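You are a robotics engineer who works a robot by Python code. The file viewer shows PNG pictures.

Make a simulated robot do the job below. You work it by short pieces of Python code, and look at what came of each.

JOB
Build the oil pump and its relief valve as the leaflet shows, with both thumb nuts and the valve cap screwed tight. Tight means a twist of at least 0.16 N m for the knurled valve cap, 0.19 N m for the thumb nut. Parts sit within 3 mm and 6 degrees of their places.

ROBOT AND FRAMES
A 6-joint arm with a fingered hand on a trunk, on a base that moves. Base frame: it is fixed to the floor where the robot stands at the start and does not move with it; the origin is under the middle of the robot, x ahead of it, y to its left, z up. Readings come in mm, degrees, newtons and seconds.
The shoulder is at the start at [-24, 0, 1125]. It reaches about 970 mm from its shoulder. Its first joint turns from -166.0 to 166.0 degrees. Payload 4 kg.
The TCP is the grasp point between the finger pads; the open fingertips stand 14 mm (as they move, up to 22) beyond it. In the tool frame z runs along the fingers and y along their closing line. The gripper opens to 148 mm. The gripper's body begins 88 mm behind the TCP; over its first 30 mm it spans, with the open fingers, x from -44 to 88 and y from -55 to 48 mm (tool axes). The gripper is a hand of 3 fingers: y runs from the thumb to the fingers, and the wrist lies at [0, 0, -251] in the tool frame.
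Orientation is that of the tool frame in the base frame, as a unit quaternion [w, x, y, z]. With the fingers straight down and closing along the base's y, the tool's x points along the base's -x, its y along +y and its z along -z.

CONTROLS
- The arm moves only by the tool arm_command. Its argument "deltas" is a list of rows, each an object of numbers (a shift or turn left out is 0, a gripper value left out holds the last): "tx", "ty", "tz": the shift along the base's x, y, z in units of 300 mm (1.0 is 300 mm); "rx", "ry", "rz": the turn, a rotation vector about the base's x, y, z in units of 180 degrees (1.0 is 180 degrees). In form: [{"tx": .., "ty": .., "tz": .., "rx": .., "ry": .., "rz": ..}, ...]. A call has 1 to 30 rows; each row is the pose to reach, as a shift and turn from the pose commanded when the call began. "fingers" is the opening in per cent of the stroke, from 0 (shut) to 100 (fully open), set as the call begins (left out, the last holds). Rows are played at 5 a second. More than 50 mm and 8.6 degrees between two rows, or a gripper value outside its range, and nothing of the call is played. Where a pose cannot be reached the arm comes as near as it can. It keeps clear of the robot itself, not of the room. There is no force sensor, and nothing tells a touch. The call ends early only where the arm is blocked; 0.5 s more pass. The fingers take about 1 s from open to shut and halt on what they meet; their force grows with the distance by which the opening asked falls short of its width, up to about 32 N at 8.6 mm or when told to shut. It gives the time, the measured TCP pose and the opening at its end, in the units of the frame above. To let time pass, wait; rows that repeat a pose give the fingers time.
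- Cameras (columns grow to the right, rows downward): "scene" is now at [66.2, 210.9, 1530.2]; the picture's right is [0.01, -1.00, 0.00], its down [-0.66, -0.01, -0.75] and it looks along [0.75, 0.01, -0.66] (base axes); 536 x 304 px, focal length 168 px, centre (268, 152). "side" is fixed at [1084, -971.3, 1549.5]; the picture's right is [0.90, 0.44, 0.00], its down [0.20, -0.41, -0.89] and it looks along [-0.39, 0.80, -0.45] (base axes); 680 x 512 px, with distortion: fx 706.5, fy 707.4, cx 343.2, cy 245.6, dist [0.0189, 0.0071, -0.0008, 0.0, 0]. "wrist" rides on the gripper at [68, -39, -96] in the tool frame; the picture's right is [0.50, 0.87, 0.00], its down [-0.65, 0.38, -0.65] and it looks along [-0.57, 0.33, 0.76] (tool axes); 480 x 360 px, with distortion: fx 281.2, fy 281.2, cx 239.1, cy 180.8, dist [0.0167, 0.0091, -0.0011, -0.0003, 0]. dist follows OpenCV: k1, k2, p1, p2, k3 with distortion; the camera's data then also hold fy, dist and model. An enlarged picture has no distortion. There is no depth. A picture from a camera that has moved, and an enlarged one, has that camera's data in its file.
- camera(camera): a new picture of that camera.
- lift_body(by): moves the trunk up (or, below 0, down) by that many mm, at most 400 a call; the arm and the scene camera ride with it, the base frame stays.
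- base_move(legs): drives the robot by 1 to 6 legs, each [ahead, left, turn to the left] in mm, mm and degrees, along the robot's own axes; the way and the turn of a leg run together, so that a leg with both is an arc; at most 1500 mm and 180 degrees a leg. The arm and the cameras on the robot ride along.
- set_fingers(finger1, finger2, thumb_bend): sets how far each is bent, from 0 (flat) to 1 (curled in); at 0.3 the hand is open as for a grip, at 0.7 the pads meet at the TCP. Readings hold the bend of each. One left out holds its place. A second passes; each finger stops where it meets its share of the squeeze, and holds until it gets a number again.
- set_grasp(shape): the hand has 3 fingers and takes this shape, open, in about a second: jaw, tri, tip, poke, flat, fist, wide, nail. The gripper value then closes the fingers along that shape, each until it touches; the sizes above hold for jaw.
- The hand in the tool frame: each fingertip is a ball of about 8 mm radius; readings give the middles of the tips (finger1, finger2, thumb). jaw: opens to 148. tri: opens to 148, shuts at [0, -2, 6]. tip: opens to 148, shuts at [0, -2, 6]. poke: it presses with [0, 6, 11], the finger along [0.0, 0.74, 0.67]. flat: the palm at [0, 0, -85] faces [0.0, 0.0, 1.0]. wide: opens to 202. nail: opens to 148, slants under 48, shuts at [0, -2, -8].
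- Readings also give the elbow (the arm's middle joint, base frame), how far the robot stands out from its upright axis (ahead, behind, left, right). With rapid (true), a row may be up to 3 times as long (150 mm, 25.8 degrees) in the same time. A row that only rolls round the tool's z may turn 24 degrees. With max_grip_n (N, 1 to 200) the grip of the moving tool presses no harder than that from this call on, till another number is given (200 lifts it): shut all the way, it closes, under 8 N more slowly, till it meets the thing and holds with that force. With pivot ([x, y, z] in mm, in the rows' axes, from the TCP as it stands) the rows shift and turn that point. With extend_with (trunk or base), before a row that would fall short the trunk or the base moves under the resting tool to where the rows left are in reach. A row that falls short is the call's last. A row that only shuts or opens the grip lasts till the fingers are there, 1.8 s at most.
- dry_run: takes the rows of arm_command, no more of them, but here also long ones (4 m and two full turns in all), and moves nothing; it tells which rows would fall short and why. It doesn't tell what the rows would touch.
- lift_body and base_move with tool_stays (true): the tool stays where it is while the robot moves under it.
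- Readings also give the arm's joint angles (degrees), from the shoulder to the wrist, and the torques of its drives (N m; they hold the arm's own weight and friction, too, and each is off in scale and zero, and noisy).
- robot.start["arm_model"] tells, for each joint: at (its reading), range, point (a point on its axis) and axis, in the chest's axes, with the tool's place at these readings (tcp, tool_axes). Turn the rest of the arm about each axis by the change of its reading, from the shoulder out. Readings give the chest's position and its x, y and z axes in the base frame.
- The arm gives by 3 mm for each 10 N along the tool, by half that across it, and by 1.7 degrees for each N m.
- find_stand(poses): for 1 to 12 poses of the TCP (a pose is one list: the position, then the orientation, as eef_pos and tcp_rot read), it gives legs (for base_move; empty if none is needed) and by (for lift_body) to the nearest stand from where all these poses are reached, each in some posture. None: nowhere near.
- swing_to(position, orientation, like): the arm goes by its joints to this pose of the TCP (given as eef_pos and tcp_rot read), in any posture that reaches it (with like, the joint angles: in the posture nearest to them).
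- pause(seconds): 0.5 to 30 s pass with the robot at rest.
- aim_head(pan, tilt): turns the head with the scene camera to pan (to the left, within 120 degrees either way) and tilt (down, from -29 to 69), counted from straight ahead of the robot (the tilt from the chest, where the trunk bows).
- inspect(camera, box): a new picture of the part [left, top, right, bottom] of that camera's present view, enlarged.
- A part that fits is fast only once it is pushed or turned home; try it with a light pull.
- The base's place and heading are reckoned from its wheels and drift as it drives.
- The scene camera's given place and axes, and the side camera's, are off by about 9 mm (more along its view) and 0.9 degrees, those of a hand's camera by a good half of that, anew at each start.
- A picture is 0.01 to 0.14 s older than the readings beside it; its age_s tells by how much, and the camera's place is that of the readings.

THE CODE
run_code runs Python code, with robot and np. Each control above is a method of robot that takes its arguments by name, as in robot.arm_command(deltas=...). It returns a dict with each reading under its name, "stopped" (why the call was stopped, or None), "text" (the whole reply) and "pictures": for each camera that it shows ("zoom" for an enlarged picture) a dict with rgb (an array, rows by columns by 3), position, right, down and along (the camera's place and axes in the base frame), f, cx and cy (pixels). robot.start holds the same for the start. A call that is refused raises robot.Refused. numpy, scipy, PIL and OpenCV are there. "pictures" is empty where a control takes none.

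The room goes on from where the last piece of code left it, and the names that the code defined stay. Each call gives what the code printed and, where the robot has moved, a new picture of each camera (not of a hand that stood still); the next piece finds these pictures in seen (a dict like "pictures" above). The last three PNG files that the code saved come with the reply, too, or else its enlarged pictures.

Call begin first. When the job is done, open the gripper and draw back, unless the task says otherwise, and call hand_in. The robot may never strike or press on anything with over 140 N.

Request:
begin()

```text
The code runs in /workdir/runs/start0.
time: 0.0
eef_pos: [284.6, -196.4, 1152.6]
tcp_rot: [0.001, 0.0, 1.0, 0.0]
grip_width: 148.1
shape: jaw
bend: [0.3, 0.3, 0.3]
fingertips: [[71.2, 40.3, 5.8], [-70.9, 41.0, 5.6], [1.0, -81.8, 5.7]]
joint angles: [36.1, -7.2, 0.0, 113.3, 4.8, 67.8, -127.7]
joint torques: [0.63, -8.76, 0.19, -6.84, 0.01, 0.0, 0.01]
elbow: [17.3, 5.7, 1497.7]
trunk travel left (down, up): [-275.0, 42.0]
robot x, y, heading: [1.5, 2.8, -0.2]
stands out: [367.0, 278.0, 334.0, 287.0]
chest position: [-54.0, -0.6, 1129.8]
chest axes: [[0.9912, 0.0, -0.1322], [0.0, 1.0, 0.0], [0.1322, 0.0, 0.9912]]
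head pan, tilt: [0.5, 41.1]
at 0 s; pictures: scene, wrist, side
```

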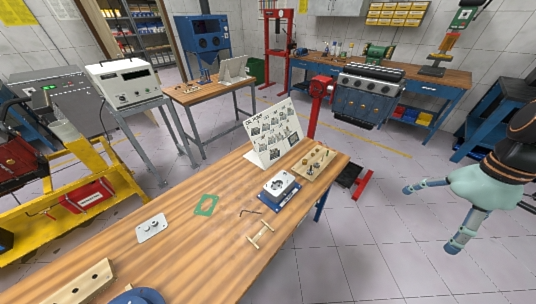

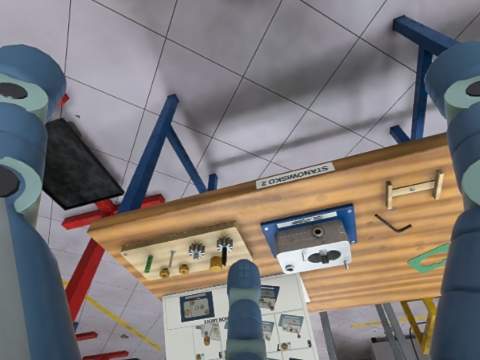

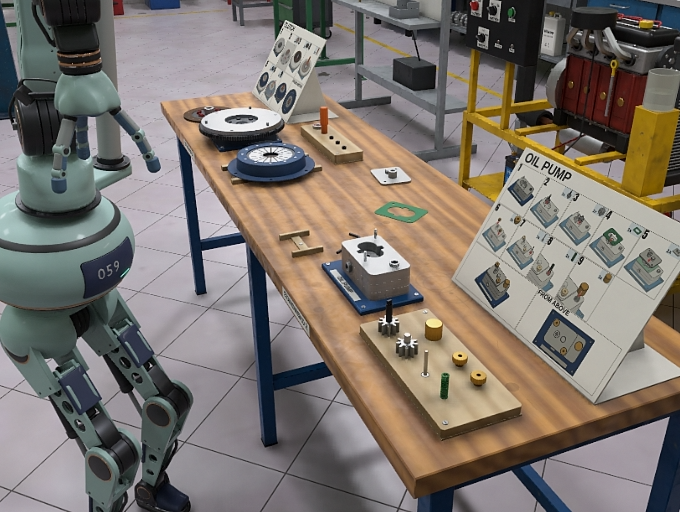

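```python
import cv2, json
from PIL import Image
print(robot.start.keys())
print(robot.start['arm_model'])
def save(p,name):
    Image.fromarray(np.asarray(p['rgb']).astype(np.uint8)).save(name)
r=robot.inspect(camera='side', box=[450,140,680,400]); 
print(r.keys(), r['pictures'].keys())
p=r['pictures']['zoom']; print({k:(v if k!='rgb' else v.shape) for k,v in p.items()})
save(p,'a.png')
r=robot.inspect(camera='side', box=[340,280,540,450]); save(r['pictures']['zoom'],'b.png')
r=robot.inspect(camera='side', box=[270,160,450,320]); save(r['pictures']['zoom'],'c.png')
```

```text
dict_keys(['stopped', 'text', 'time', 'eef_pos', 'tcp_rot', 'grip_width', 'shape', 'bend', 'fingertips', 'joint angles', 'joint torques', 'elbow', 'trunk travel left (down, up)', 'robot x, y, heading', 'stands out', 'chest position', 'chest axes', 'head pan, tilt', 'pictures', 'arm_model'])
{'at': [36.12, -7.24, 0.0, 113.33, 4.84, 67.81, -127.71], 'range': [[-164.0, 164.0], [-84.0, 118.0], [0.0, 0.0], [2.0, 147.0], [-164.0, 164.0], [-115.0, 115.0], [-172.0, 172.0]], 'point': [[30.0, 0.0, -167.5], [30.0, 0.0, 0.0], [18.6, 8.3, 111.4], [22.4, 5.6, 376.2], [116.7, -63.3, 382.1], [299.1, -196.4, 317.0], [308.4, -196.4, 247.6]], 'axis': [[0.0, 0.0, -1.0], [0.5894, 0.8078, 0.0], [0.0, 0.0, 0.0], [0.5894, 0.8078, 0.0], [0.7762, -0.5663, -0.2772], [0.6062, 0.7911, 0.0811], [0.1327, 0.0, -0.9912]], 'slides': [False, False, False, False, False, False, False], 'tcp': [332.4, -196.4, 68.5], 'tool_axes': [[-0.9912, 0.0, -0.1327], [0.0, 1.0, 0.0], [0.1327, 0.0, -0.9912]]}
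dict_keys(['stopped', 'text', '1.98 times; it has an f, cx and cy of its own', 'pictures']) dict_keys(['zoom'])
{'position': array([1084. , -971.3, 1549.5]), 'right': array([0.8989, 0.4382, 0.    ]), 'down': array([ 0.1985, -0.4072, -0.8915]), 'along': array([-0.3906,  0.8014, -0.453 ]), 'f': 1397.7, 'cx': -21.1, 'cy': 208.2, 'age_s': 0.092, 'rgb': (513, 680, 3)}
at 0 s; pictures: a.png, b.png, c.png
```

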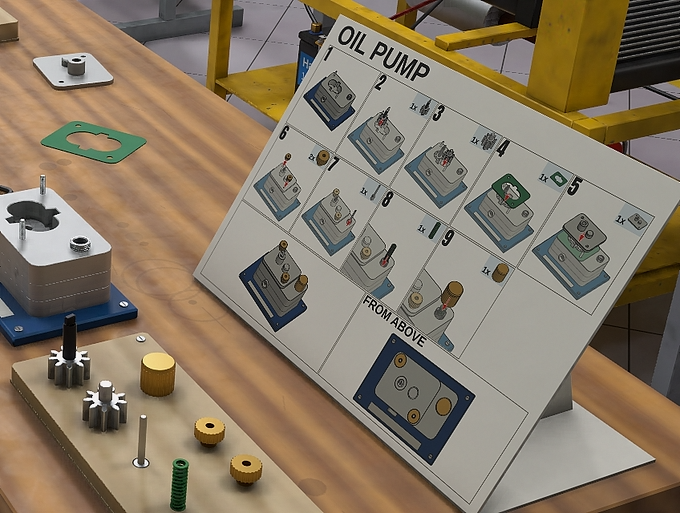

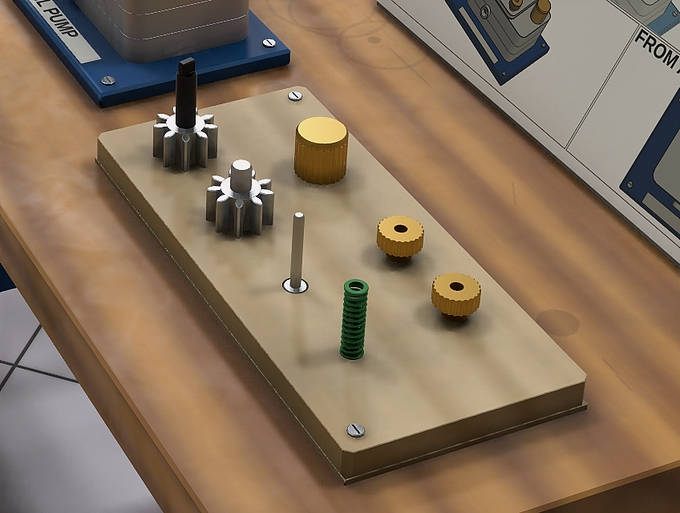

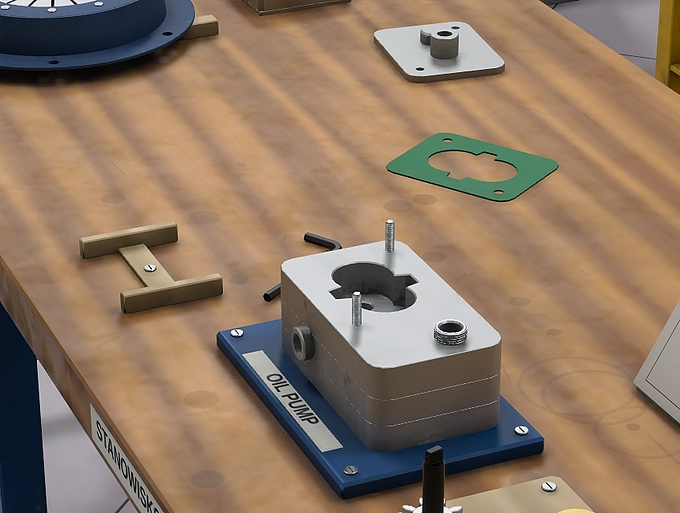

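```python
r=robot.inspect(camera='side', box=[495,160,615,250]); save(r['pictures']['zoom'],'a.png')
r=robot.inspect(camera='side', box=[565,195,680,305]); save(r['pictures']['zoom'],'b.png')
r=robot.inspect(camera='side', box=[470,205,600,325]); save(r['pictures']['zoom'],'c.png')
```

```text
at 0 s; pictures: a.png, b.png, c.png
```

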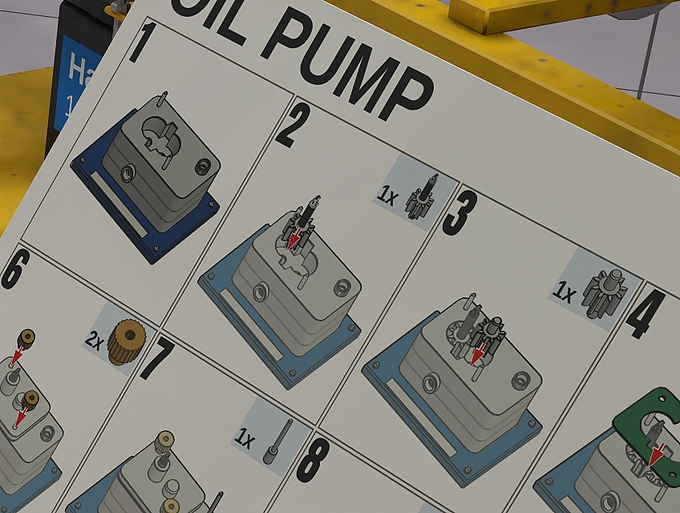

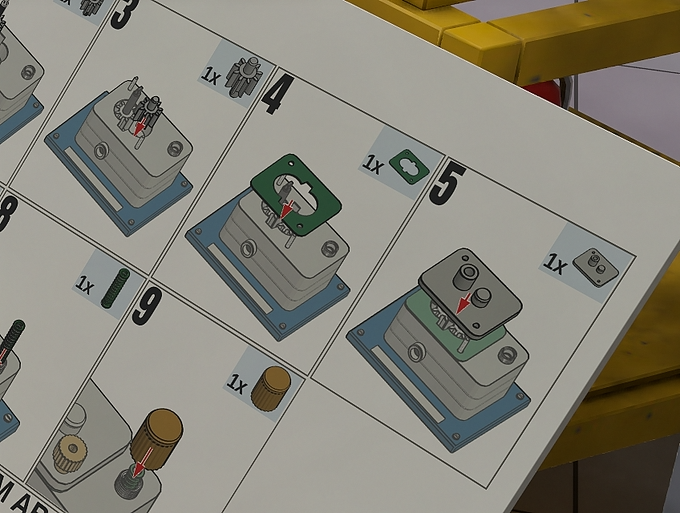

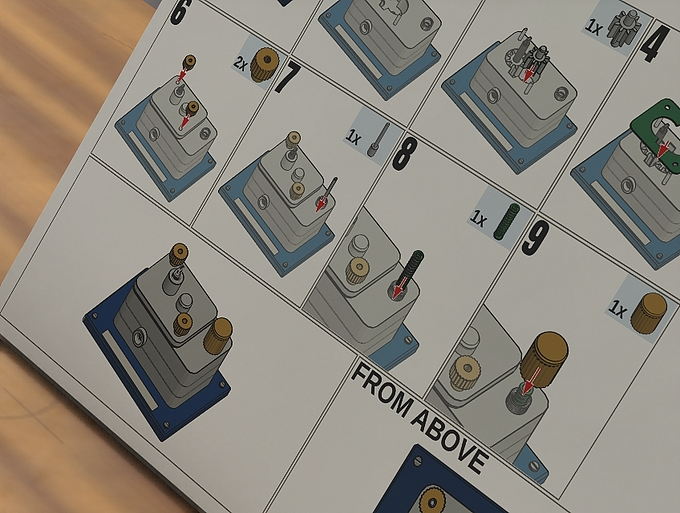

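```python
r=robot.inspect(camera='side', box=[510,295,620,390]); save(r['pictures']['zoom'],'a.png')
r=robot.inspect(camera='scene', box=[230,90,350,220]); save(r['pictures']['zoom'],'b.png')
r=robot.inspect(camera='wrist', box=[110,200,380,360]); save(r['pictures']['zoom'],'c.png')
```

```text
at 0 s; pictures: a.png, b.png, c.png
```

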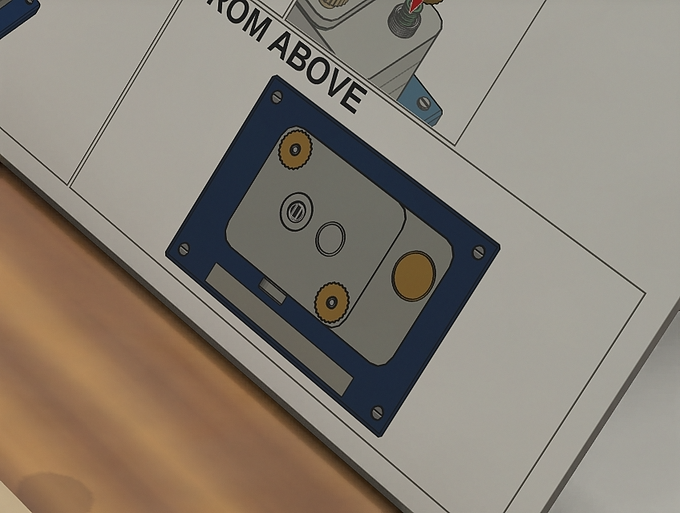

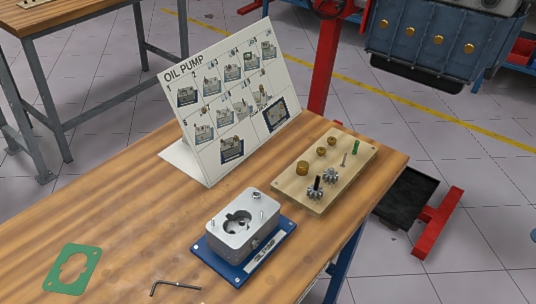

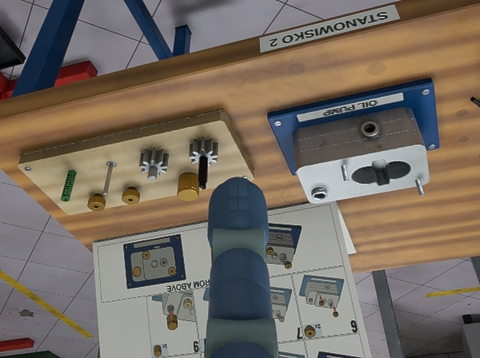

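```python
from scipy.spatial.transform import Rotation as Rot
np.set_printoptions(precision=2, suppress=True, linewidth=150)
for k,p in robot.start['pictures'].items():
    print(k,{a:(b if a!='rgb' else b.shape) for a,b in p.items()})
def ray(p,u,v):
    fx=p['f']; fy=p.get('fy',fx)
    if p.get('dist') is not None:
        K=np.array([[fx,0,p['cx']],[0,fy,p['cy']],[0,0,1]])
        x,y=cv2.undistortPoints(np.array([[[u,v]]],float),K,np.array(p['dist'],float))[0,0]
    else:
        x=(u-p['cx'])/fx; y=(v-p['cy'])/fy
    d=x*np.array(p['right'])+y*np.array(p['down'])+np.array(p['along'])
    return np.array(p['position'],float), d/np.linalg.norm(d)
def proj(p,X):
    X=np.atleast_2d(np.array(X,float))-np.array(p['position'])
    c=np.stack([X@np.array(p['right']),X@np.array(p['down']),X@np.array(p['along'])],1)
    fx=p['f']; fy=p.get('fy',fx)
    K=np.array([[fx,0,p['cx']],[0,fy,p['cy']],[0,0,1]])
    d=np.array(p['dist'],float) if p.get('dist') is not None else np.zeros(5)
    uv=cv2.projectPoints(c,np.zeros(3),np.zeros(3),K,d)[0][:,0]
    return uv if len(uv)>1 else uv[0]
def tri(obs):
    A=np.zeros((3,3));b=np.zeros(3)
    rs=[ray(*o) for o in obs]
    for o,d in rs:
        M=np.eye(3)-np.outer(d,d);A+=M;b+=M@o
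    X=np.linalg.solve(A,b)
    return X,np.array([np.linalg.norm(np.cross(X-o,d)) for o,d in rs])
def onz(p,u,v,z):
    o,d=ray(p,u,v); return o+d*(z-o[2])/d[2]
def zoom(cam,box,name=None):
    p=robot.inspect(camera=cam,box=[int(b) for b in box])['pictures']['zoom']
    if name: save(p,name)
    return p
sb=zoom('side',[340,280,540,450]); sc=zoom('side',[270,160,450,320]); scn=zoom('scene',[230,90,350,220]); wz=zoom('wrist',[110,200,380,360])
print('valve',tri([(sc,450,326),(scn,256,194),(wz,319,194)]))
print('stud near top',tri([(sc,357,294),(scn,262,212),(wz,346,181)]))
print('stud far top',tri([(sc,390,221),(scn,220,210),(wz,422,194)]))
print('drive top',tri([(sb,187,60),(scn,318,177),(wz,202,188)]))
print('cap top',tri([(sb,321,129),(scn,302,164),(wz,187,195)]))
print('screw',tri([(sc,350,470),(wz,278,123)]))
print('screw',tri([(sc,237,332),(wz,427,89)]))
print('tray screw',tri([(sb,355,430),(wz,27,167)]))
```

```text
scene {'position': array([  66.2,  210.9, 1530.2]), 'right': array([ 0.01, -1.  ,  0.  ]), 'down': array([-0.66, -0.01, -0.75]), 'along': array([ 0.75,  0.01, -0.66]), 'f': 167.8, 'cx': 268.0, 'cy': 152.0, 'age_s': 0.104, 'rgb': (304, 536, 3)}
wrist {'position': array([ 215.4, -235.1, 1249.7]), 'right': array([-0.5 ,  0.87, -0.  ]), 'down': array([0.66, 0.38, 0.65]), 'along': array([ 0.57,  0.33, -0.76]), 'f': 281.2, 'cx': 239.1, 'cy': 180.8, 'fy': 281.2, 'dist': array([ 0.02,  0.01, -0.  , -0.  ,  0.  ]), 'model': 'radial', 'age_s': 0.115, 'rgb': (360, 480, 3)}
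side {'position': array([1084. , -971.3, 1549.5]), 'right': array([0.9 , 0.44, 0.  ]), 'down': array([ 0.2 , -0.41, -0.89]), 'along': array([-0.39,  0.8 , -0.45]), 'f': 706.5, 'cx': 343.2, 'cy': 245.6, 'fy': 707.4, 'dist': array([ 0.02,  0.01, -0.  ,  0.  ,  0.  ]), 'model': 'radial', 'age_s': 0.092, 'rgb': (512, 680, 3)}
valve (array([641.  , 138.51, 903.1 ]), array([11.31, 12.37,  1.33]))
stud near top (array([582.93, 131.52, 916.57]), array([10.66, 13.88,  3.84]))
stud far top (array([565.58, 218.85, 925.4 ]), array([10.77,  9.98,  9.95]))
drive top (array([688.9 ,  -1.25, 909.38]), array([10.53, 14.01,  4.19]))
cap top (array([766.55,  15.96, 873.43]), array([10.2 , 12.6 ,  2.74]))
screw (array([617.63,  69.14, 839.29]), array([1.97, 1.97]))
screw (array([479.11, 192.1 , 837.41]), array([3.67, 3.67]))
tray screw (array([ 863.07, -181.3 ,  845.9 ]), array([3.06, 3.06]))
at 0 s; pictures: 012_zoom.png, 013_zoom.png, 014_zoom.png
```

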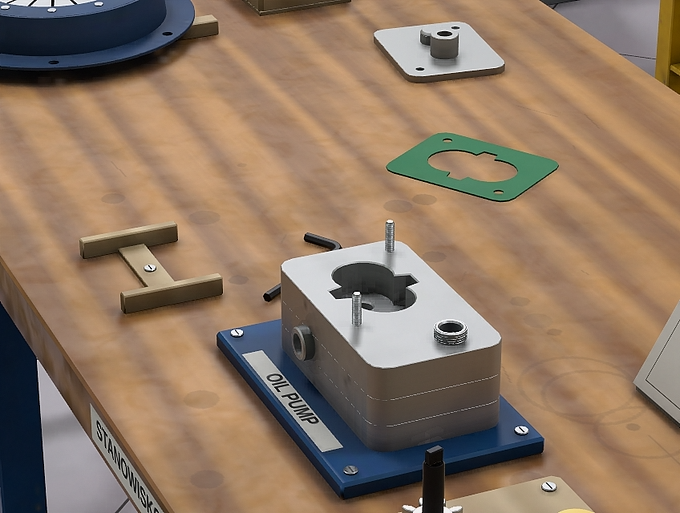

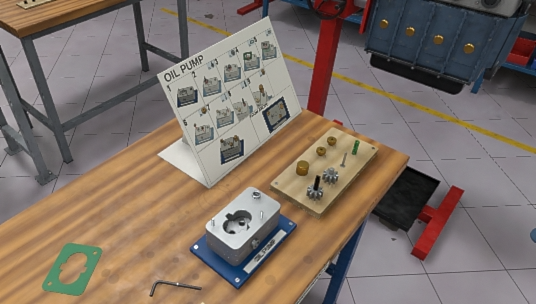

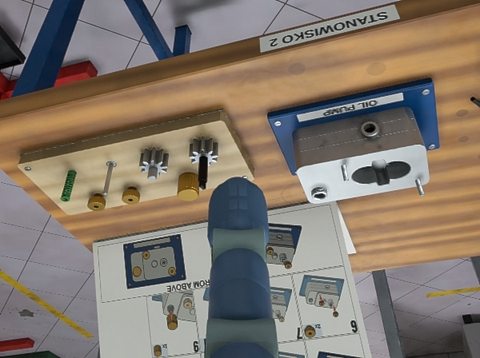

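```python
S0=robot.start['pictures']
side=S0['side']; scene=S0['scene']
zt=825
for n,uv in dict(corner_fr=(416,480),front_mid=(280,290),front_left=(161,102),back_right=(680,385),gasket=(401,211),cover=(391,176),hex=(350,250),leaf_l=(452,279),leaf_r=(595,403),leaf_foot=(679,375)).items():
    print(n,onz(side,*uv,zt))
for n,uv in dict(corner_fr=(350,156),front=(240,300),gasket=(206,205),cover=(151,228)).items():
    print(n,onz(scene,*uv,zt))
print(tri([(side,401,211),(scene,206,205)]),tri([(side,391,176),(scene,151,228)]))
print(tri([(side,527,148),(scene,243,121)]))
print(robot.start['text'])
```

```text
corner_fr [ 858.81 -281.86  825.  ]
front_mid [431.27  77.32 825.  ]
front_left [-675.89 1078.49  825.  ]
back_right [1170.16  100.87  825.  ]
gasket [505.72 545.52 825.  ]
cover [391.24 756.15 825.  ]
hex [482.47 297.57 825.  ]
leaf_l [728.61 272.01 825.  ]
leaf_r [1053.74   -6.53  825.  ]
leaf_foot [1167.2   128.72  825.  ]
corner_fr [ 841.42 -292.11  825.  ]
front [158.01 300.78 825.  ]
gasket [493.38 505.95 825.  ]
cover [383.39 706.29 825.  ]
(array([505.62, 515.69, 827.45]), array([14.06, 14.06])) (array([394.78, 717.6 , 828.78]), array([14.87, 14.87]))
(array([ 827.61,  350.95, 1089.86]), array([10.48, 10.48]))
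time: 0.0
eef_pos: [284.6, -196.4, 1152.6]
tcp_rot: [0.001, 0.0, 1.0, 0.0]
grip_width: 148.1
shape: jaw
bend: [0.3, 0.3, 0.3]
fingertips: [[71.2, 40.3, 5.8], [-70.9, 41.0, 5.6], [1.0, -81.8, 5.7]]
joint angles: [36.1, -7.2, 0.0, 113.3, 4.8, 67.8, -127.7]
joint torques: [0.63, -8.76, 0.19, -6.84, 0.01, 0.0, 0.01]
elbow: [17.3, 5.7, 1497.7]
trunk travel left (down, up): [-275.0, 42.0]
robot x, y, heading: [1.5, 2.8, -0.2]
stands out: [367.0, 278.0, 334.0, 287.0]
chest position: [-54.0, -0.6, 1129.8]
chest axes: [[0.9912, 0.0, -0.1322], [0.0, 1.0, 0.0], [0.1322, 0.0, 0.9912]]
head pan, tilt: [0.5, 41.1]
at 0 s; pictures: none, as the robot has not moved
```

```python
ang=np.radians(48.5); N=np.array([np.cos(ang),np.sin(ang),0]); U=np.array([np.sin(ang),-np.cos(ang),0])
def un(X): return np.array([np.dot(X,U),np.dot(X,N),X[2]])
for n,uv in dict(leg1=(268,444),leg2=(199,293),foot=(165,500)).items():
    print(n,un(onz(side,*uv,0)))
for n,uv in dict(corner_fr=(416,480),front_mid=(280,290),front_left=(161,102),back_right=(680,385),gasket=(401,211),cover=(391,176),hex=(350,250),leaf_l=(452,279),leaf_r=(595,403),leaf_foot=(679,375)).items():
    print(n,un(onz(side,*uv,zt)))
zoom('side',[0,0,340,512],'a.png')
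import inspect as _i
print([m for m in dir(robot) if not m.startswith('_')])
```

```text
leg1 [-191.59  419.87    0.  ]
leg2 [-1184.69   418.04     0.  ]
foot [-88.15  84.97   0.  ]
corner_fr [829.98 357.97 825.  ]
front_mid [271.77 343.67 825.  ]
front_left [-1220.84   359.88   825.  ]
back_right [809.56 850.92 825.  ]
gasket [ 17.29 743.67 825.  ]
cover [-208.01  825.56  825.  ]
hex [164.17 542.56 825.  ]
leaf_l [365.46 686.52 825.  ]
leaf_r [793.53 693.34 825.  ]
leaf_foot [788.89 869.82 825.  ]
['Refused', 'start']
at 0 s; pictures: a.png
```

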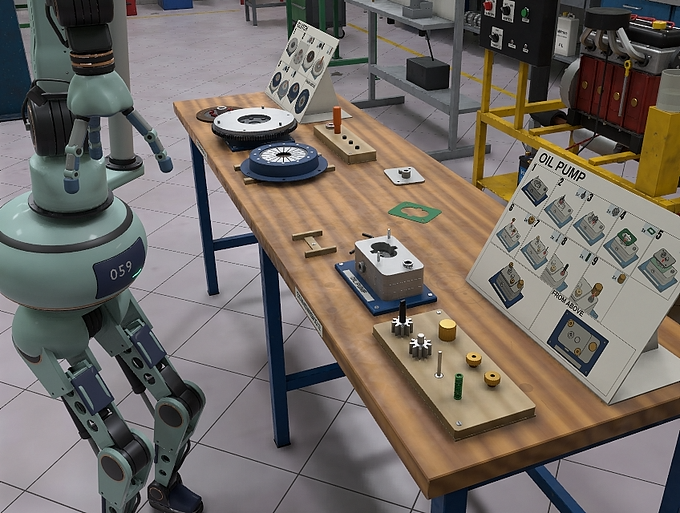

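```python
def show(r,keys=('stopped','time','eef_pos','tcp_rot','grip_width','fingertips','joint angles','joint torques','robot x, y, heading','stands out','chest position')):
    for k in keys:
        if k in r: print(k,':',r[k])
r=robot.base_move(legs=[[0,0,48.5]]); show(r)
r=robot.base_move(legs=[[0,-430,0]]); show(r)
print(r['text'])
```

```text
stopped : None
time : 2.4
eef_pos : [338.7, 73.1, 1152.7]
tcp_rot : [0.0, -0.398, 0.917, 0.0]
grip_width : 148.1
fingertips : [[71.2, 40.3, 5.8], [-70.9, 41.0, 5.6], [1.0, -81.8, 5.7]]
joint angles : [36.1, -7.2, 0.0, 113.3, 4.8, 67.8, -127.6]
joint torques : [1.11, -8.89, 0.11, -6.78, 0.08, 0.02, -0.01]
robot x, y, heading : [0.9, 1.4, 47.1]
stands out : [367.0, 278.0, 334.0, 287.0]
chest position : [-36.7, -40.1, 1129.5]
stopped : None
time : 6.8
eef_pos : [650.2, -219.1, 1154.1]
tcp_rot : [0.0, -0.397, 0.918, 0.0]
grip_width : 148.1
fingertips : [[71.2, 40.3, 5.8], [-70.9, 41.0, 5.6], [1.0, -81.8, 5.7]]
joint angles : [36.1, -7.2, 0.0, 113.3, 4.9, 67.8, -127.7]
joint torques : [0.37, -9.1, 0.06, -6.53, -0.08, -0.07, 0.08]
robot x, y, heading : [311.2, -292.7, 46.8]
stands out : [367.0, 278.0, 335.0, 287.0]
chest position : [276.1, -331.6, 1129.0]
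time: 6.8
eef_pos: [650.2, -219.1, 1154.1]
tcp_rot: [0.0, -0.397, 0.918, 0.0]
grip_width: 148.1
shape: jaw
bend: [0.3, 0.3, 0.3]
fingertips: [[71.2, 40.3, 5.8], [-70.9, 41.0, 5.6], [1.0, -81.8, 5.7]]
joint angles: [36.1, -7.2, 0.0, 113.3, 4.9, 67.8, -127.7]
joint torques: [0.37, -9.1, 0.06, -6.53, -0.08, -0.07, 0.08]
elbow: [321.2, -277.6, 1498.4]
trunk travel left (down, up): [-275.0, 42.0]
robot x, y, heading: [311.2, -292.7, 46.8]
stands out: [367.0, 278.0, 335.0, 287.0]
chest position: [276.1, -331.6, 1129.0]
chest axes: [[0.6789, 0.7222, -0.1322], [-0.7287, 0.6849, -0.0005], [0.0902, 0.0967, 0.9912]]
head pan, tilt: [0.5, 41.1]
at 7 s; pictures: scene, wrist, side
```

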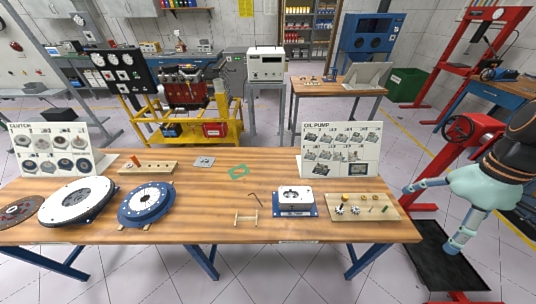

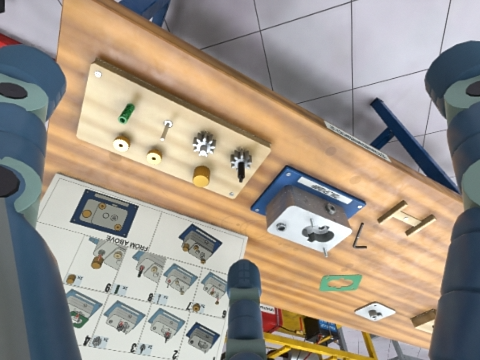

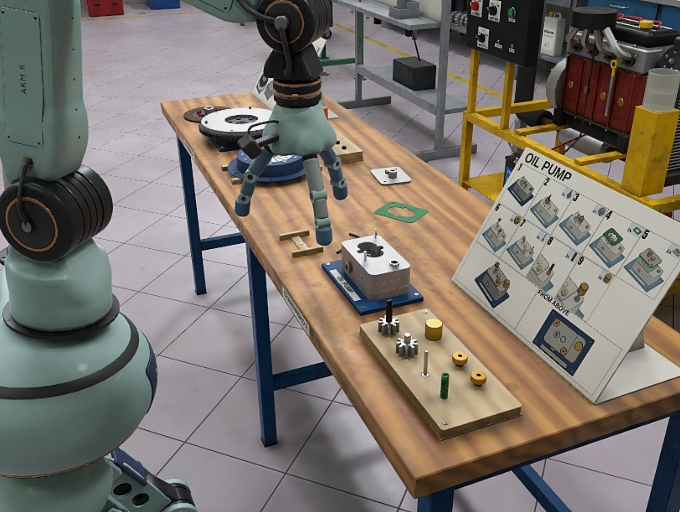

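```python
import time
R0=np.diag([-1.,1,-1])
def q2R(q): return Rot.from_quat([q[1],q[2],q[3],q[0]]).as_matrix()
def R2q(R):
    q=Rot.from_matrix(R).as_quat(); return [float(q[3]),float(q[0]),float(q[1]),float(q[2])]
def Rz(a): return Rot.from_euler('z',a,degrees=True).as_matrix()
def Rdown(psi): return Rz(psi)@R0
def yaw_of(R):
    M=R@R0.T; return np.degrees(np.arctan2(M[1,0]-M[0,1],M[0,0]+M[1,1]))
class St: pass
st=St()
def sync(r):
    st.p=np.array(r['eef_pos'],float); st.R=q2R(r['tcp_rot']); st.r=r
sync(r)
def mkrow(p,R):
    d=(np.array(p)-st.p)/300; w=Rot.from_matrix(R@st.R.T).as_rotvec()/np.pi
    return dict(tx=float(d[0]),ty=float(d[1]),tz=float(d[2]),rx=float(w[0]),ry=float(w[1]),rz=float(w[2]))
def dry(p,R):
    return robot.dry_run(deltas=[mkrow(p,R)])['text']
for p in [(590,165,920),(690,0,880),(860,-80,870),(830,-140,870),(590,165,1050)]:
    print(p,dry(p,Rdown(-40)))
print(seen['wrist']['position'],repr(seen['wrist']['right'].tolist()),seen['wrist']['dist'].tolist())
```

```text
(590, 165, 920) every row is in reach
fingertips at the last pose, as now bent (base frame): [[563.0, 241.0, 913.0], [672.0, 150.0, 913.0], [538.0, 101.0, 913.0]]
(690, 0, 880) every row is in reach
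fingertips at the last pose, as now bent (base frame): [[663.0, 76.0, 873.0], [772.0, -15.0, 873.0], [638.0, -64.0, 873.0]]
(860, -80, 870) every row is in reach
fingertips at the last pose, as now bent (base frame): [[833.0, -4.0, 863.0], [942.0, -95.0, 863.0], [808.0, -144.0, 863.0]]
(830, -140, 870) every row is in reach
fingertips at the last pose, as now bent (base frame): [[803.0, -64.0, 863.0], [912.0, -155.0, 863.0], [778.0, -204.0, 863.0]]
(590, 165, 1050) every row is in reach
fingertips at the last pose, as now bent (base frame): [[563.0, 241.0, 1043.0], [672.0, 150.0, 1043.0], [538.0, 101.0, 1043.0]]
[ 631.  -295.4 1249.3] [-0.9734, 0.2292, -0.0011] [0.0167, 0.0091, -0.0011, -0.0003, 0.0]
at 7 s; pictures: scene, wrist, side
```

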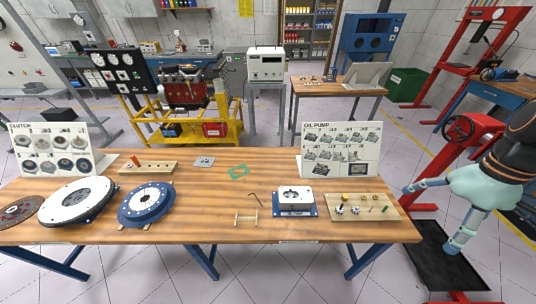

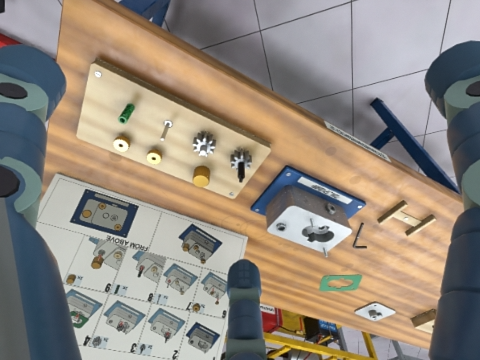

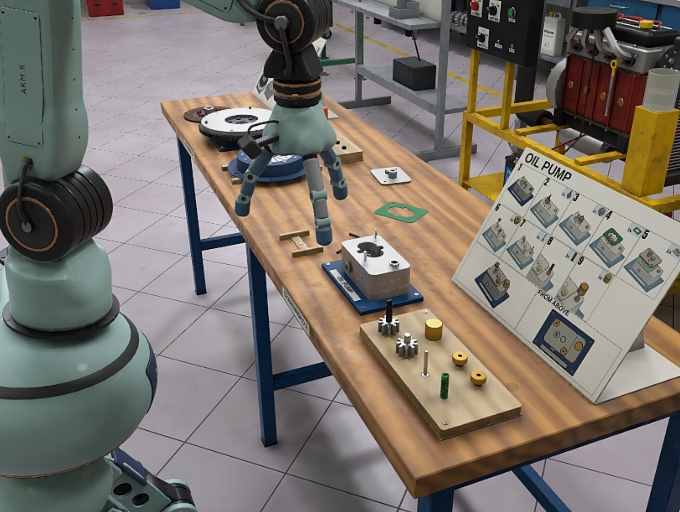

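```python
st.psi=yaw_of(st.R); st.T=st.R@Rdown(st.psi).T   # tilt part (base frame)
def pose(psi,tilt=(0,0)):
    return Rot.from_rotvec(np.radians([tilt[0],tilt[1],0])).as_matrix()@Rdown(psi)
st.tilt=np.degrees(Rot.from_matrix(st.T).as_rotvec())[:2]
LOG=[]
def play(poses,**kw):
    # poses: list of (p,psi,tilt)
    r=None
    i=0
    while i<len(poses):
        chunk=[]
        for q in poses[i:i+30]:
            if abs(q[1]-st.psi)>170: break
            chunk.append(q)
        rows=[mkrow(p,pose(ps,t)) for p,ps,t in chunk]
        r=robot.arm_command(deltas=rows,**kw)
        kw.pop('fingers',None)
        p,ps,t=chunk[-1]
        st.p=np.array(p,float); st.psi=ps; st.tilt=np.array(t,float); st.R=pose(ps,t); st.r=r
        LOG.append((r['time'],st.p.copy(),ps,np.array(r['eef_pos']),r['tcp_rot'],r['joint torques'],r['grip_width']))
        if r['stopped']:
            print('STOPPED',r['stopped'],r['text']); raise RuntimeError('stopped')
        i+=len(chunk)
    return r
def go(p=None,psi=None,tilt=None,step=35,astep=8,hold=0,**kw):
    p=st.p.copy() if p is None else np.array(p,float)
    psi=st.psi if psi is None else psi
    tilt=st.tilt if tilt is None else np.array(tilt,float)
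    n=int(max(1,np.ceil(np.linalg.norm(p-st.p)/step),np.ceil(np.hypot(psi-st.psi,np.linalg.norm(tilt-st.tilt))/astep)))
    ps=[(st.p+(p-st.p)*k/n,st.psi+(psi-st.psi)*k/n,st.tilt+(tilt-st.tilt)*k/n) for k in range(1,n+1)]
    ps+= [ps[-1]]*hold
    return play(ps,**kw)
def stat(r=None):
    r=r or st.r
    R=q2R(r['tcp_rot']); e=np.degrees(Rot.from_matrix(R@st.R.T).as_rotvec())
    print('t',r['time'],'cmd',st.p,'psi %.1f'%st.psi,'err',np.array(r['eef_pos'])-st.p,'rot',e,'w',r['grip_width'],'\n   j',r['joint angles'],'tq',r['joint torques'],'\n   tips',r['fingertips'])
r=go((590,165,1100),psi=0,tilt=(0,0)); stat()
r=go((590,165,1000)); stat()
```

```text
t 9.6 cmd [ 590.  165. 1100.] psi 0.0 err [ 1.2 -0.1 -0.9] rot [-0.11 -0.23 -0.11] w 148.1 
   j [-12.3, 22.8, 0.0, 79.3, -2.0, 70.4, -30.3] tq [-0.12, -19.02, -0.02, -6.87, 0.12, 0.02, 0.01] 
   tips [[71.2, 40.3, 5.8], [-70.9, 41.0, 5.6], [1.0, -81.8, 5.7]]
t 10.6 cmd [ 590.  165. 1000.] psi 0.0 err [ 1.9 -2.5 -0.2] rot [ 0.   -0.23  0.  ] w 148.1 
   j [-11.9, 28.0, 0.0, 87.8, -2.1, 56.6, -30.4] tq [-0.26, -20.55, 0.26, -6.02, -0.01, -0.04, -0.02] 
   tips [[71.2, 40.3, 5.8], [-70.9, 41.0, 5.6], [1.0, -81.8, 5.7]]
at 11 s; pictures: scene, wrist, side
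```

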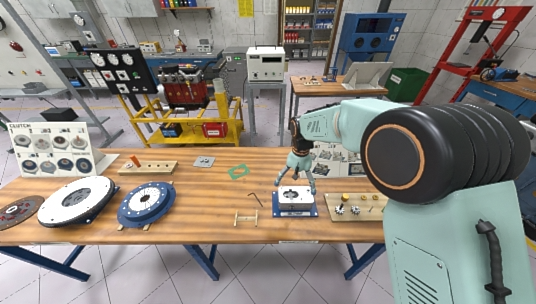

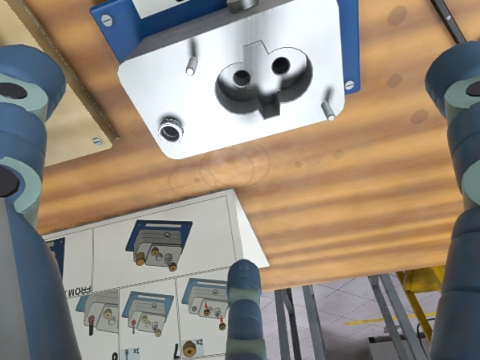

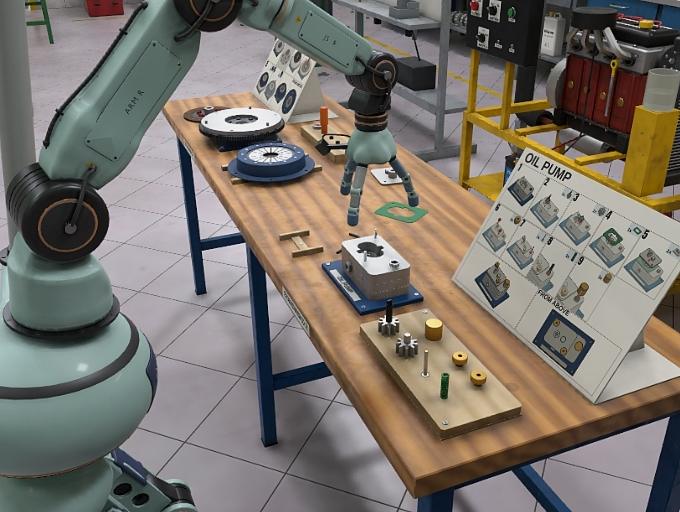

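```python
SIZE={'wrist':(480,360),'side':(680,512),'scene':(536,304)}
F0={'wrist':(281.2,239.1,180.8),'side':(706.5,343.2,245.6),'scene':(167.8,268,152)}
def hires(cam,box=None,s=3,name=None):
    W,H=SIZE[cam]; f0,cx0,cy0=F0[cam]
    if box is None: box=[0,0,W,H]
    l,t,r_,b=box
    tw,th=W/s,H/s
    nx=int(np.ceil((r_-l-4)/(tw-4)-1e-6)); ny=int(np.ceil((b-t-4)/(th-4)-1e-6))
    nx=max(nx,1);ny=max(ny,1)
    f=f0*s; cx=(cx0-l)*s; cy=(cy0-t)*s
    ow,oh=int((r_-l)*s),int((b-t)*s)
    acc=np.zeros((oh,ow,3),np.float32); wt=np.zeros((oh,ow),np.float32)
    xs=np.linspace(l,r_-tw,nx) if nx>1 else [(l+r_-tw)/2]; ys=np.linspace(t,b-th,ny) if ny>1 else [(t+b-th)/2]
    for y in ys:
        for x in xs:
            x=min(max(x,0),W-tw); y=min(max(y,0),H-th)
            p=robot.inspect(camera=cam,box=[int(round(x)),int(round(y)),int(round(x+tw)),int(round(y+th))])['pictures']['zoom']
            k=f/p['f']
            M=np.array([[k,0,cx-k*p['cx']],[0,k,cy-k*p['cy']]])
            im=np.asarray(p['rgb']).astype(np.float32); h,w=im.shape[:2]
            wy=np.minimum(np.arange(h),np.arange(h)[::-1]).clip(0,12); wx=np.minimum(np.arange(w),np.arange(w)[::-1]).clip(0,12)
            ww=(np.outer(wy,wx)+1e-3).astype(np.float32)
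            wi=cv2.warpAffine(ww,M,(ow,oh),flags=cv2.INTER_LINEAR)
            acc+=cv2.warpAffine(im,M,(ow,oh),flags=cv2.INTER_CUBIC,borderMode=cv2.BORDER_REPLICATE)*wi[...,None]; wt+=wi
    out=dict(position=np.array(p['position']),right=np.array(p['right']),down=np.array(p['down']),along=np.array(p['along']),f=f,cx=cx,cy=cy,rgb=(acc/np.maximum(wt,1e-9)[...,None]).clip(0,255).astype(np.uint8))
    out['cmd']=(st.p.copy(),st.psi,st.tilt.copy()); out['read']=st.r
    if name: save(out,name)
    return out
t0=time.time()
h=hires('wrist',[80,0,380,170],4,'a.png')
print(time.time()-t0)
p=zoom('wrist',[200,120,280,180]); print({a:(b if a!='rgb' else b.shape) for a,b in p.items()})
p=zoom('wrist',[0,0,80,60]); print({a:(b if a!='rgb' else b.shape) for a,b in p.items()})
p=zoom('wrist',[160,120,320,240]); print({a:(b if a!='rgb' else b.shape) for a,b in p.items()})
```

```text
7.107458829879761
{'position': array([ 523.4,  125.5, 1095.1]), 'right': array([-0.5 ,  0.87, -0.  ]), 'down': array([0.65, 0.38, 0.66]), 'along': array([ 0.57,  0.33, -0.75]), 'f': 1681.2, 'cx': 234.6, 'cy': 363.1, 'age_s': 0.12, 'rgb': (358, 480, 3)}
{'position': array([ 523.4,  125.5, 1095.1]), 'right': array([-0.5 ,  0.87, -0.  ]), 'down': array([0.65, 0.38, 0.66]), 'along': array([ 0.57,  0.33, -0.75]), 'f': 1694.8, 'cx': 1414.9, 'cy': 1068.9, 'age_s': 0.12, 'rgb': (358, 480, 3)}
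{'position': array([ 523.4,  125.5, 1095.1]), 'right': array([-0.5 ,  0.87, -0.  ]), 'down': array([0.65, 0.38, 0.66]), 'along': array([ 0.57,  0.33, -0.75]), 'f': 840.1, 'cx': 237.2, 'cy': 181.3, 'age_s': 0.12, 'rgb': (358, 480, 3)}
at 11 s; pictures: a.png
```

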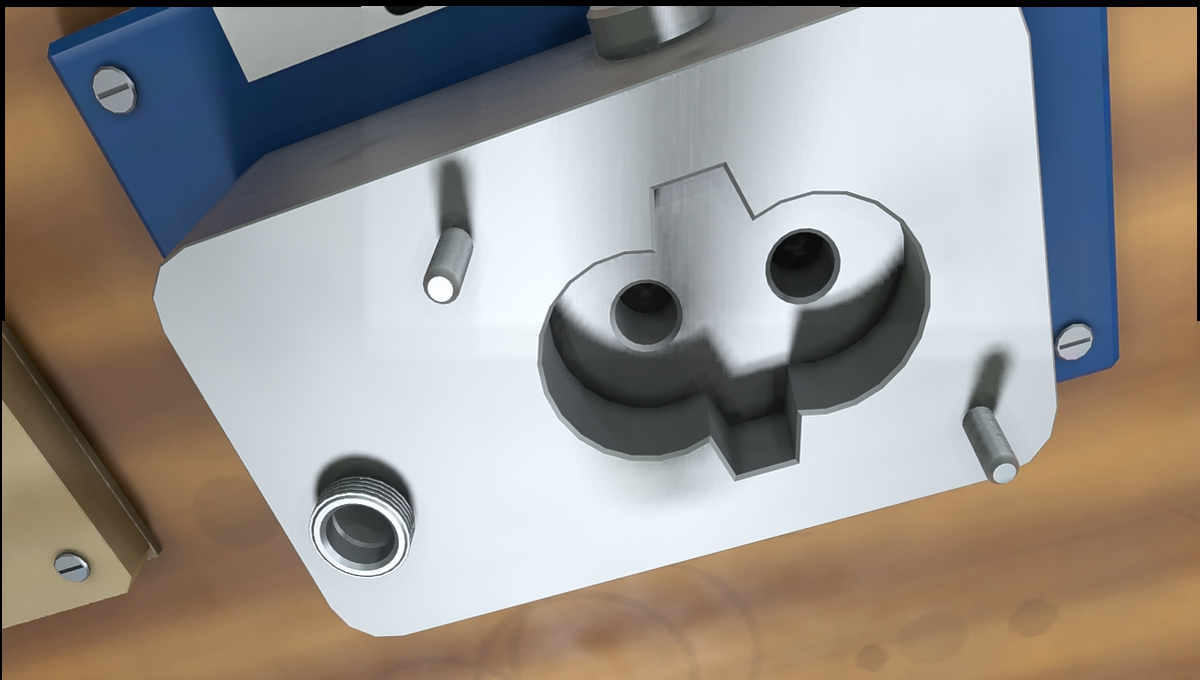

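```python
import pickle
PC=np.array([590.,160,897])
def lookpos(target,psi,h,back=None):
    a=np.radians(psi+30); d=np.array([np.cos(a),np.sin(a),0])
    if back is None: back=(h+5)*0.87-20
    return np.array(target,float)+np.array([0,0,h])-d*back
views=[]
for psi,hh in [(0,80),(60,80),(100,110),(-50,75),(-100,80),(-150,80),(-190,90),(-60,140)]:
    go(lookpos(PC,psi,hh),psi=psi,hold=2); stat()
    v=hires('wrist',[40,0,440,300],3); views.append(v)
pickle.dump(views,open('views.pkl','wb'))
def sheet(ims,name,cols=2,scale=1.0):
    ims=[cv2.resize(np.asarray(i['rgb'] if isinstance(i,dict) else i),None,fx=scale,fy=scale,interpolation=cv2.INTER_AREA if scale<1 else cv2.INTER_CUBIC) for i in ims]
    h=max(i.shape[0] for i in ims); w=max(i.shape[1] for i in ims)
    rows=(len(ims)+cols-1)//cols
    S=np.zeros((rows*h,cols*w,3),np.uint8)
    for k,i in enumerate(ims): S[(k//cols)*h:(k//cols)*h+i.shape[0],(k%cols)*w:(k%cols)*w+i.shape[1]]=i
    Image.fromarray(S).save(name)
save(views[0],'a.png'); save(views[4],'b.png'); sheet(views,'c.png',3,0.4)
```

```text
t 11.6 cmd [543.28 133.03 977.  ] psi 0.0 err [ 2.62 -1.53 -0.9 ] rot [ 0.   -0.34  0.  ] w 148.1 
   j [-14.5, 23.1, 0.0, 101.4, -2.8, 48.0, -27.0] tq [-0.19, -17.39, 0.05, -6.04, 0.1, 0.11, -0.01] 
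   tips [[71.2, 40.3, 5.8], [-70.9, 41.0, 5.6], [1.0, -81.8, 5.7]]
t 13.7 cmd [590.   106.05 977.  ] psi 60.0 err [ 0.7  -0.35 -0.8 ] rot [ 0.16 -0.04 -0.1 ] w 148.1 
   j [-8.2, 23.5, 0.0, 100.4, -1.4, 48.6, -94.3] tq [-0.57, -18.77, 0.24, -5.65, -0.1, -0.04, 0.04] 
   tips [[71.2, 40.3, 5.8], [-70.9, 41.0, 5.6], [1.0, -81.8, 5.7]]
t 15.2 cmd [ 641.46   98.68 1007.  ] psi 100.0 err [ 0.74 -0.48 -1.7 ] rot [-0.24 -0.1  -0.18] w 148.1 
   j [-3.2, 24.4, 0.0, 92.9, -0.7, 55.2, -139.7] tq [-0.32, -19.23, 0.08, -6.02, -0.12, -0.09, 0.05] 
   tips [[71.2, 40.3, 5.8], [-70.9, 41.0, 5.6], [1.0, -81.8, 5.7]]
t 19.5 cmd [543.39 176.96 972.  ] psi -50.0 err [ 2.81 -1.06 -0.3 ] rot [-0.3  -0.11 -0.05] w 148.1 
   j [-16.7, 28.9, 0.0, 91.8, -3.0, 52.2, 25.2] tq [-0.45, -19.12, 0.19, -5.84, 0.12, -0.02, -0.02] 
   tips [[71.2, 40.3, 5.8], [-70.9, 41.0, 5.6], [1.0, -81.8, 5.7]]
t 21.5 cmd [571.55 210.7  977.  ] psi -100.0 err [ 1.25 -0.9  -0.4 ] rot [-0.25 -0.06  0.18] w 148.1 
   j [-15.9, 34.2, 0.0, 80.8, -2.7, 57.8, 73.7] tq [-0.37, -22.01, 0.22, -6.16, 0.04, -0.08, -0.01] 
   tips [[71.2, 40.3, 5.8], [-70.9, 41.0, 5.6], [1.0, -81.8, 5.7]]
t 23.5 cmd [616.98 206.72 977.  ] psi -150.0 err [ 0.73 -2.22  0.3 ] rot [0.   0.   0.02] w 148.1 
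   j [-11.7, 36.9, 0.0, 75.5, -1.7, 60.1, 119.2] tq [-0.2, -22.73, 0.01, -6.92, 0.11, 0.03, 0.04] 
   tips [[71.2, 40.3, 5.8], [-70.9, 41.0, 5.6], [1.0, -81.8, 5.7]]
t 25.0 cmd [648.87 181.43 987.  ] psi -190.0 err [ 2.53 -0.53 -1.1 ] rot [-0.02 -0.23  0.02] w 148.1 
   j [-7.8, 35.8, 0.0, 75.9, -1.4, 60.7, 155.1] tq [-0.61, -22.51, 0.04, -6.34, -0.02, -0.07, 0.0] 
   tips [[71.2, 40.3, 5.8], [-70.9, 41.0, 5.6], [1.0, -81.8, 5.7]]
t 28.9 cmd [ 498.07  213.07 1037.  ] psi -60.0 err [ 0.13 -2.07 -1.  ] rot [-0.06 -0.1  -0.  ] w 148.1 
   j [-23.2, 26.1, 0.0, 85.1, -3.5, 61.6, 41.3] tq [-0.21, -18.98, 0.33, -6.89, 0.14, 0.08, 0.06] 
   tips [[71.2, 40.3, 5.8], [-70.9, 41.0, 5.6], [1.0, -81.8, 5.7]]
at 29 s; pictures: scene, wrist, side, a.png, b.png, c.png
```

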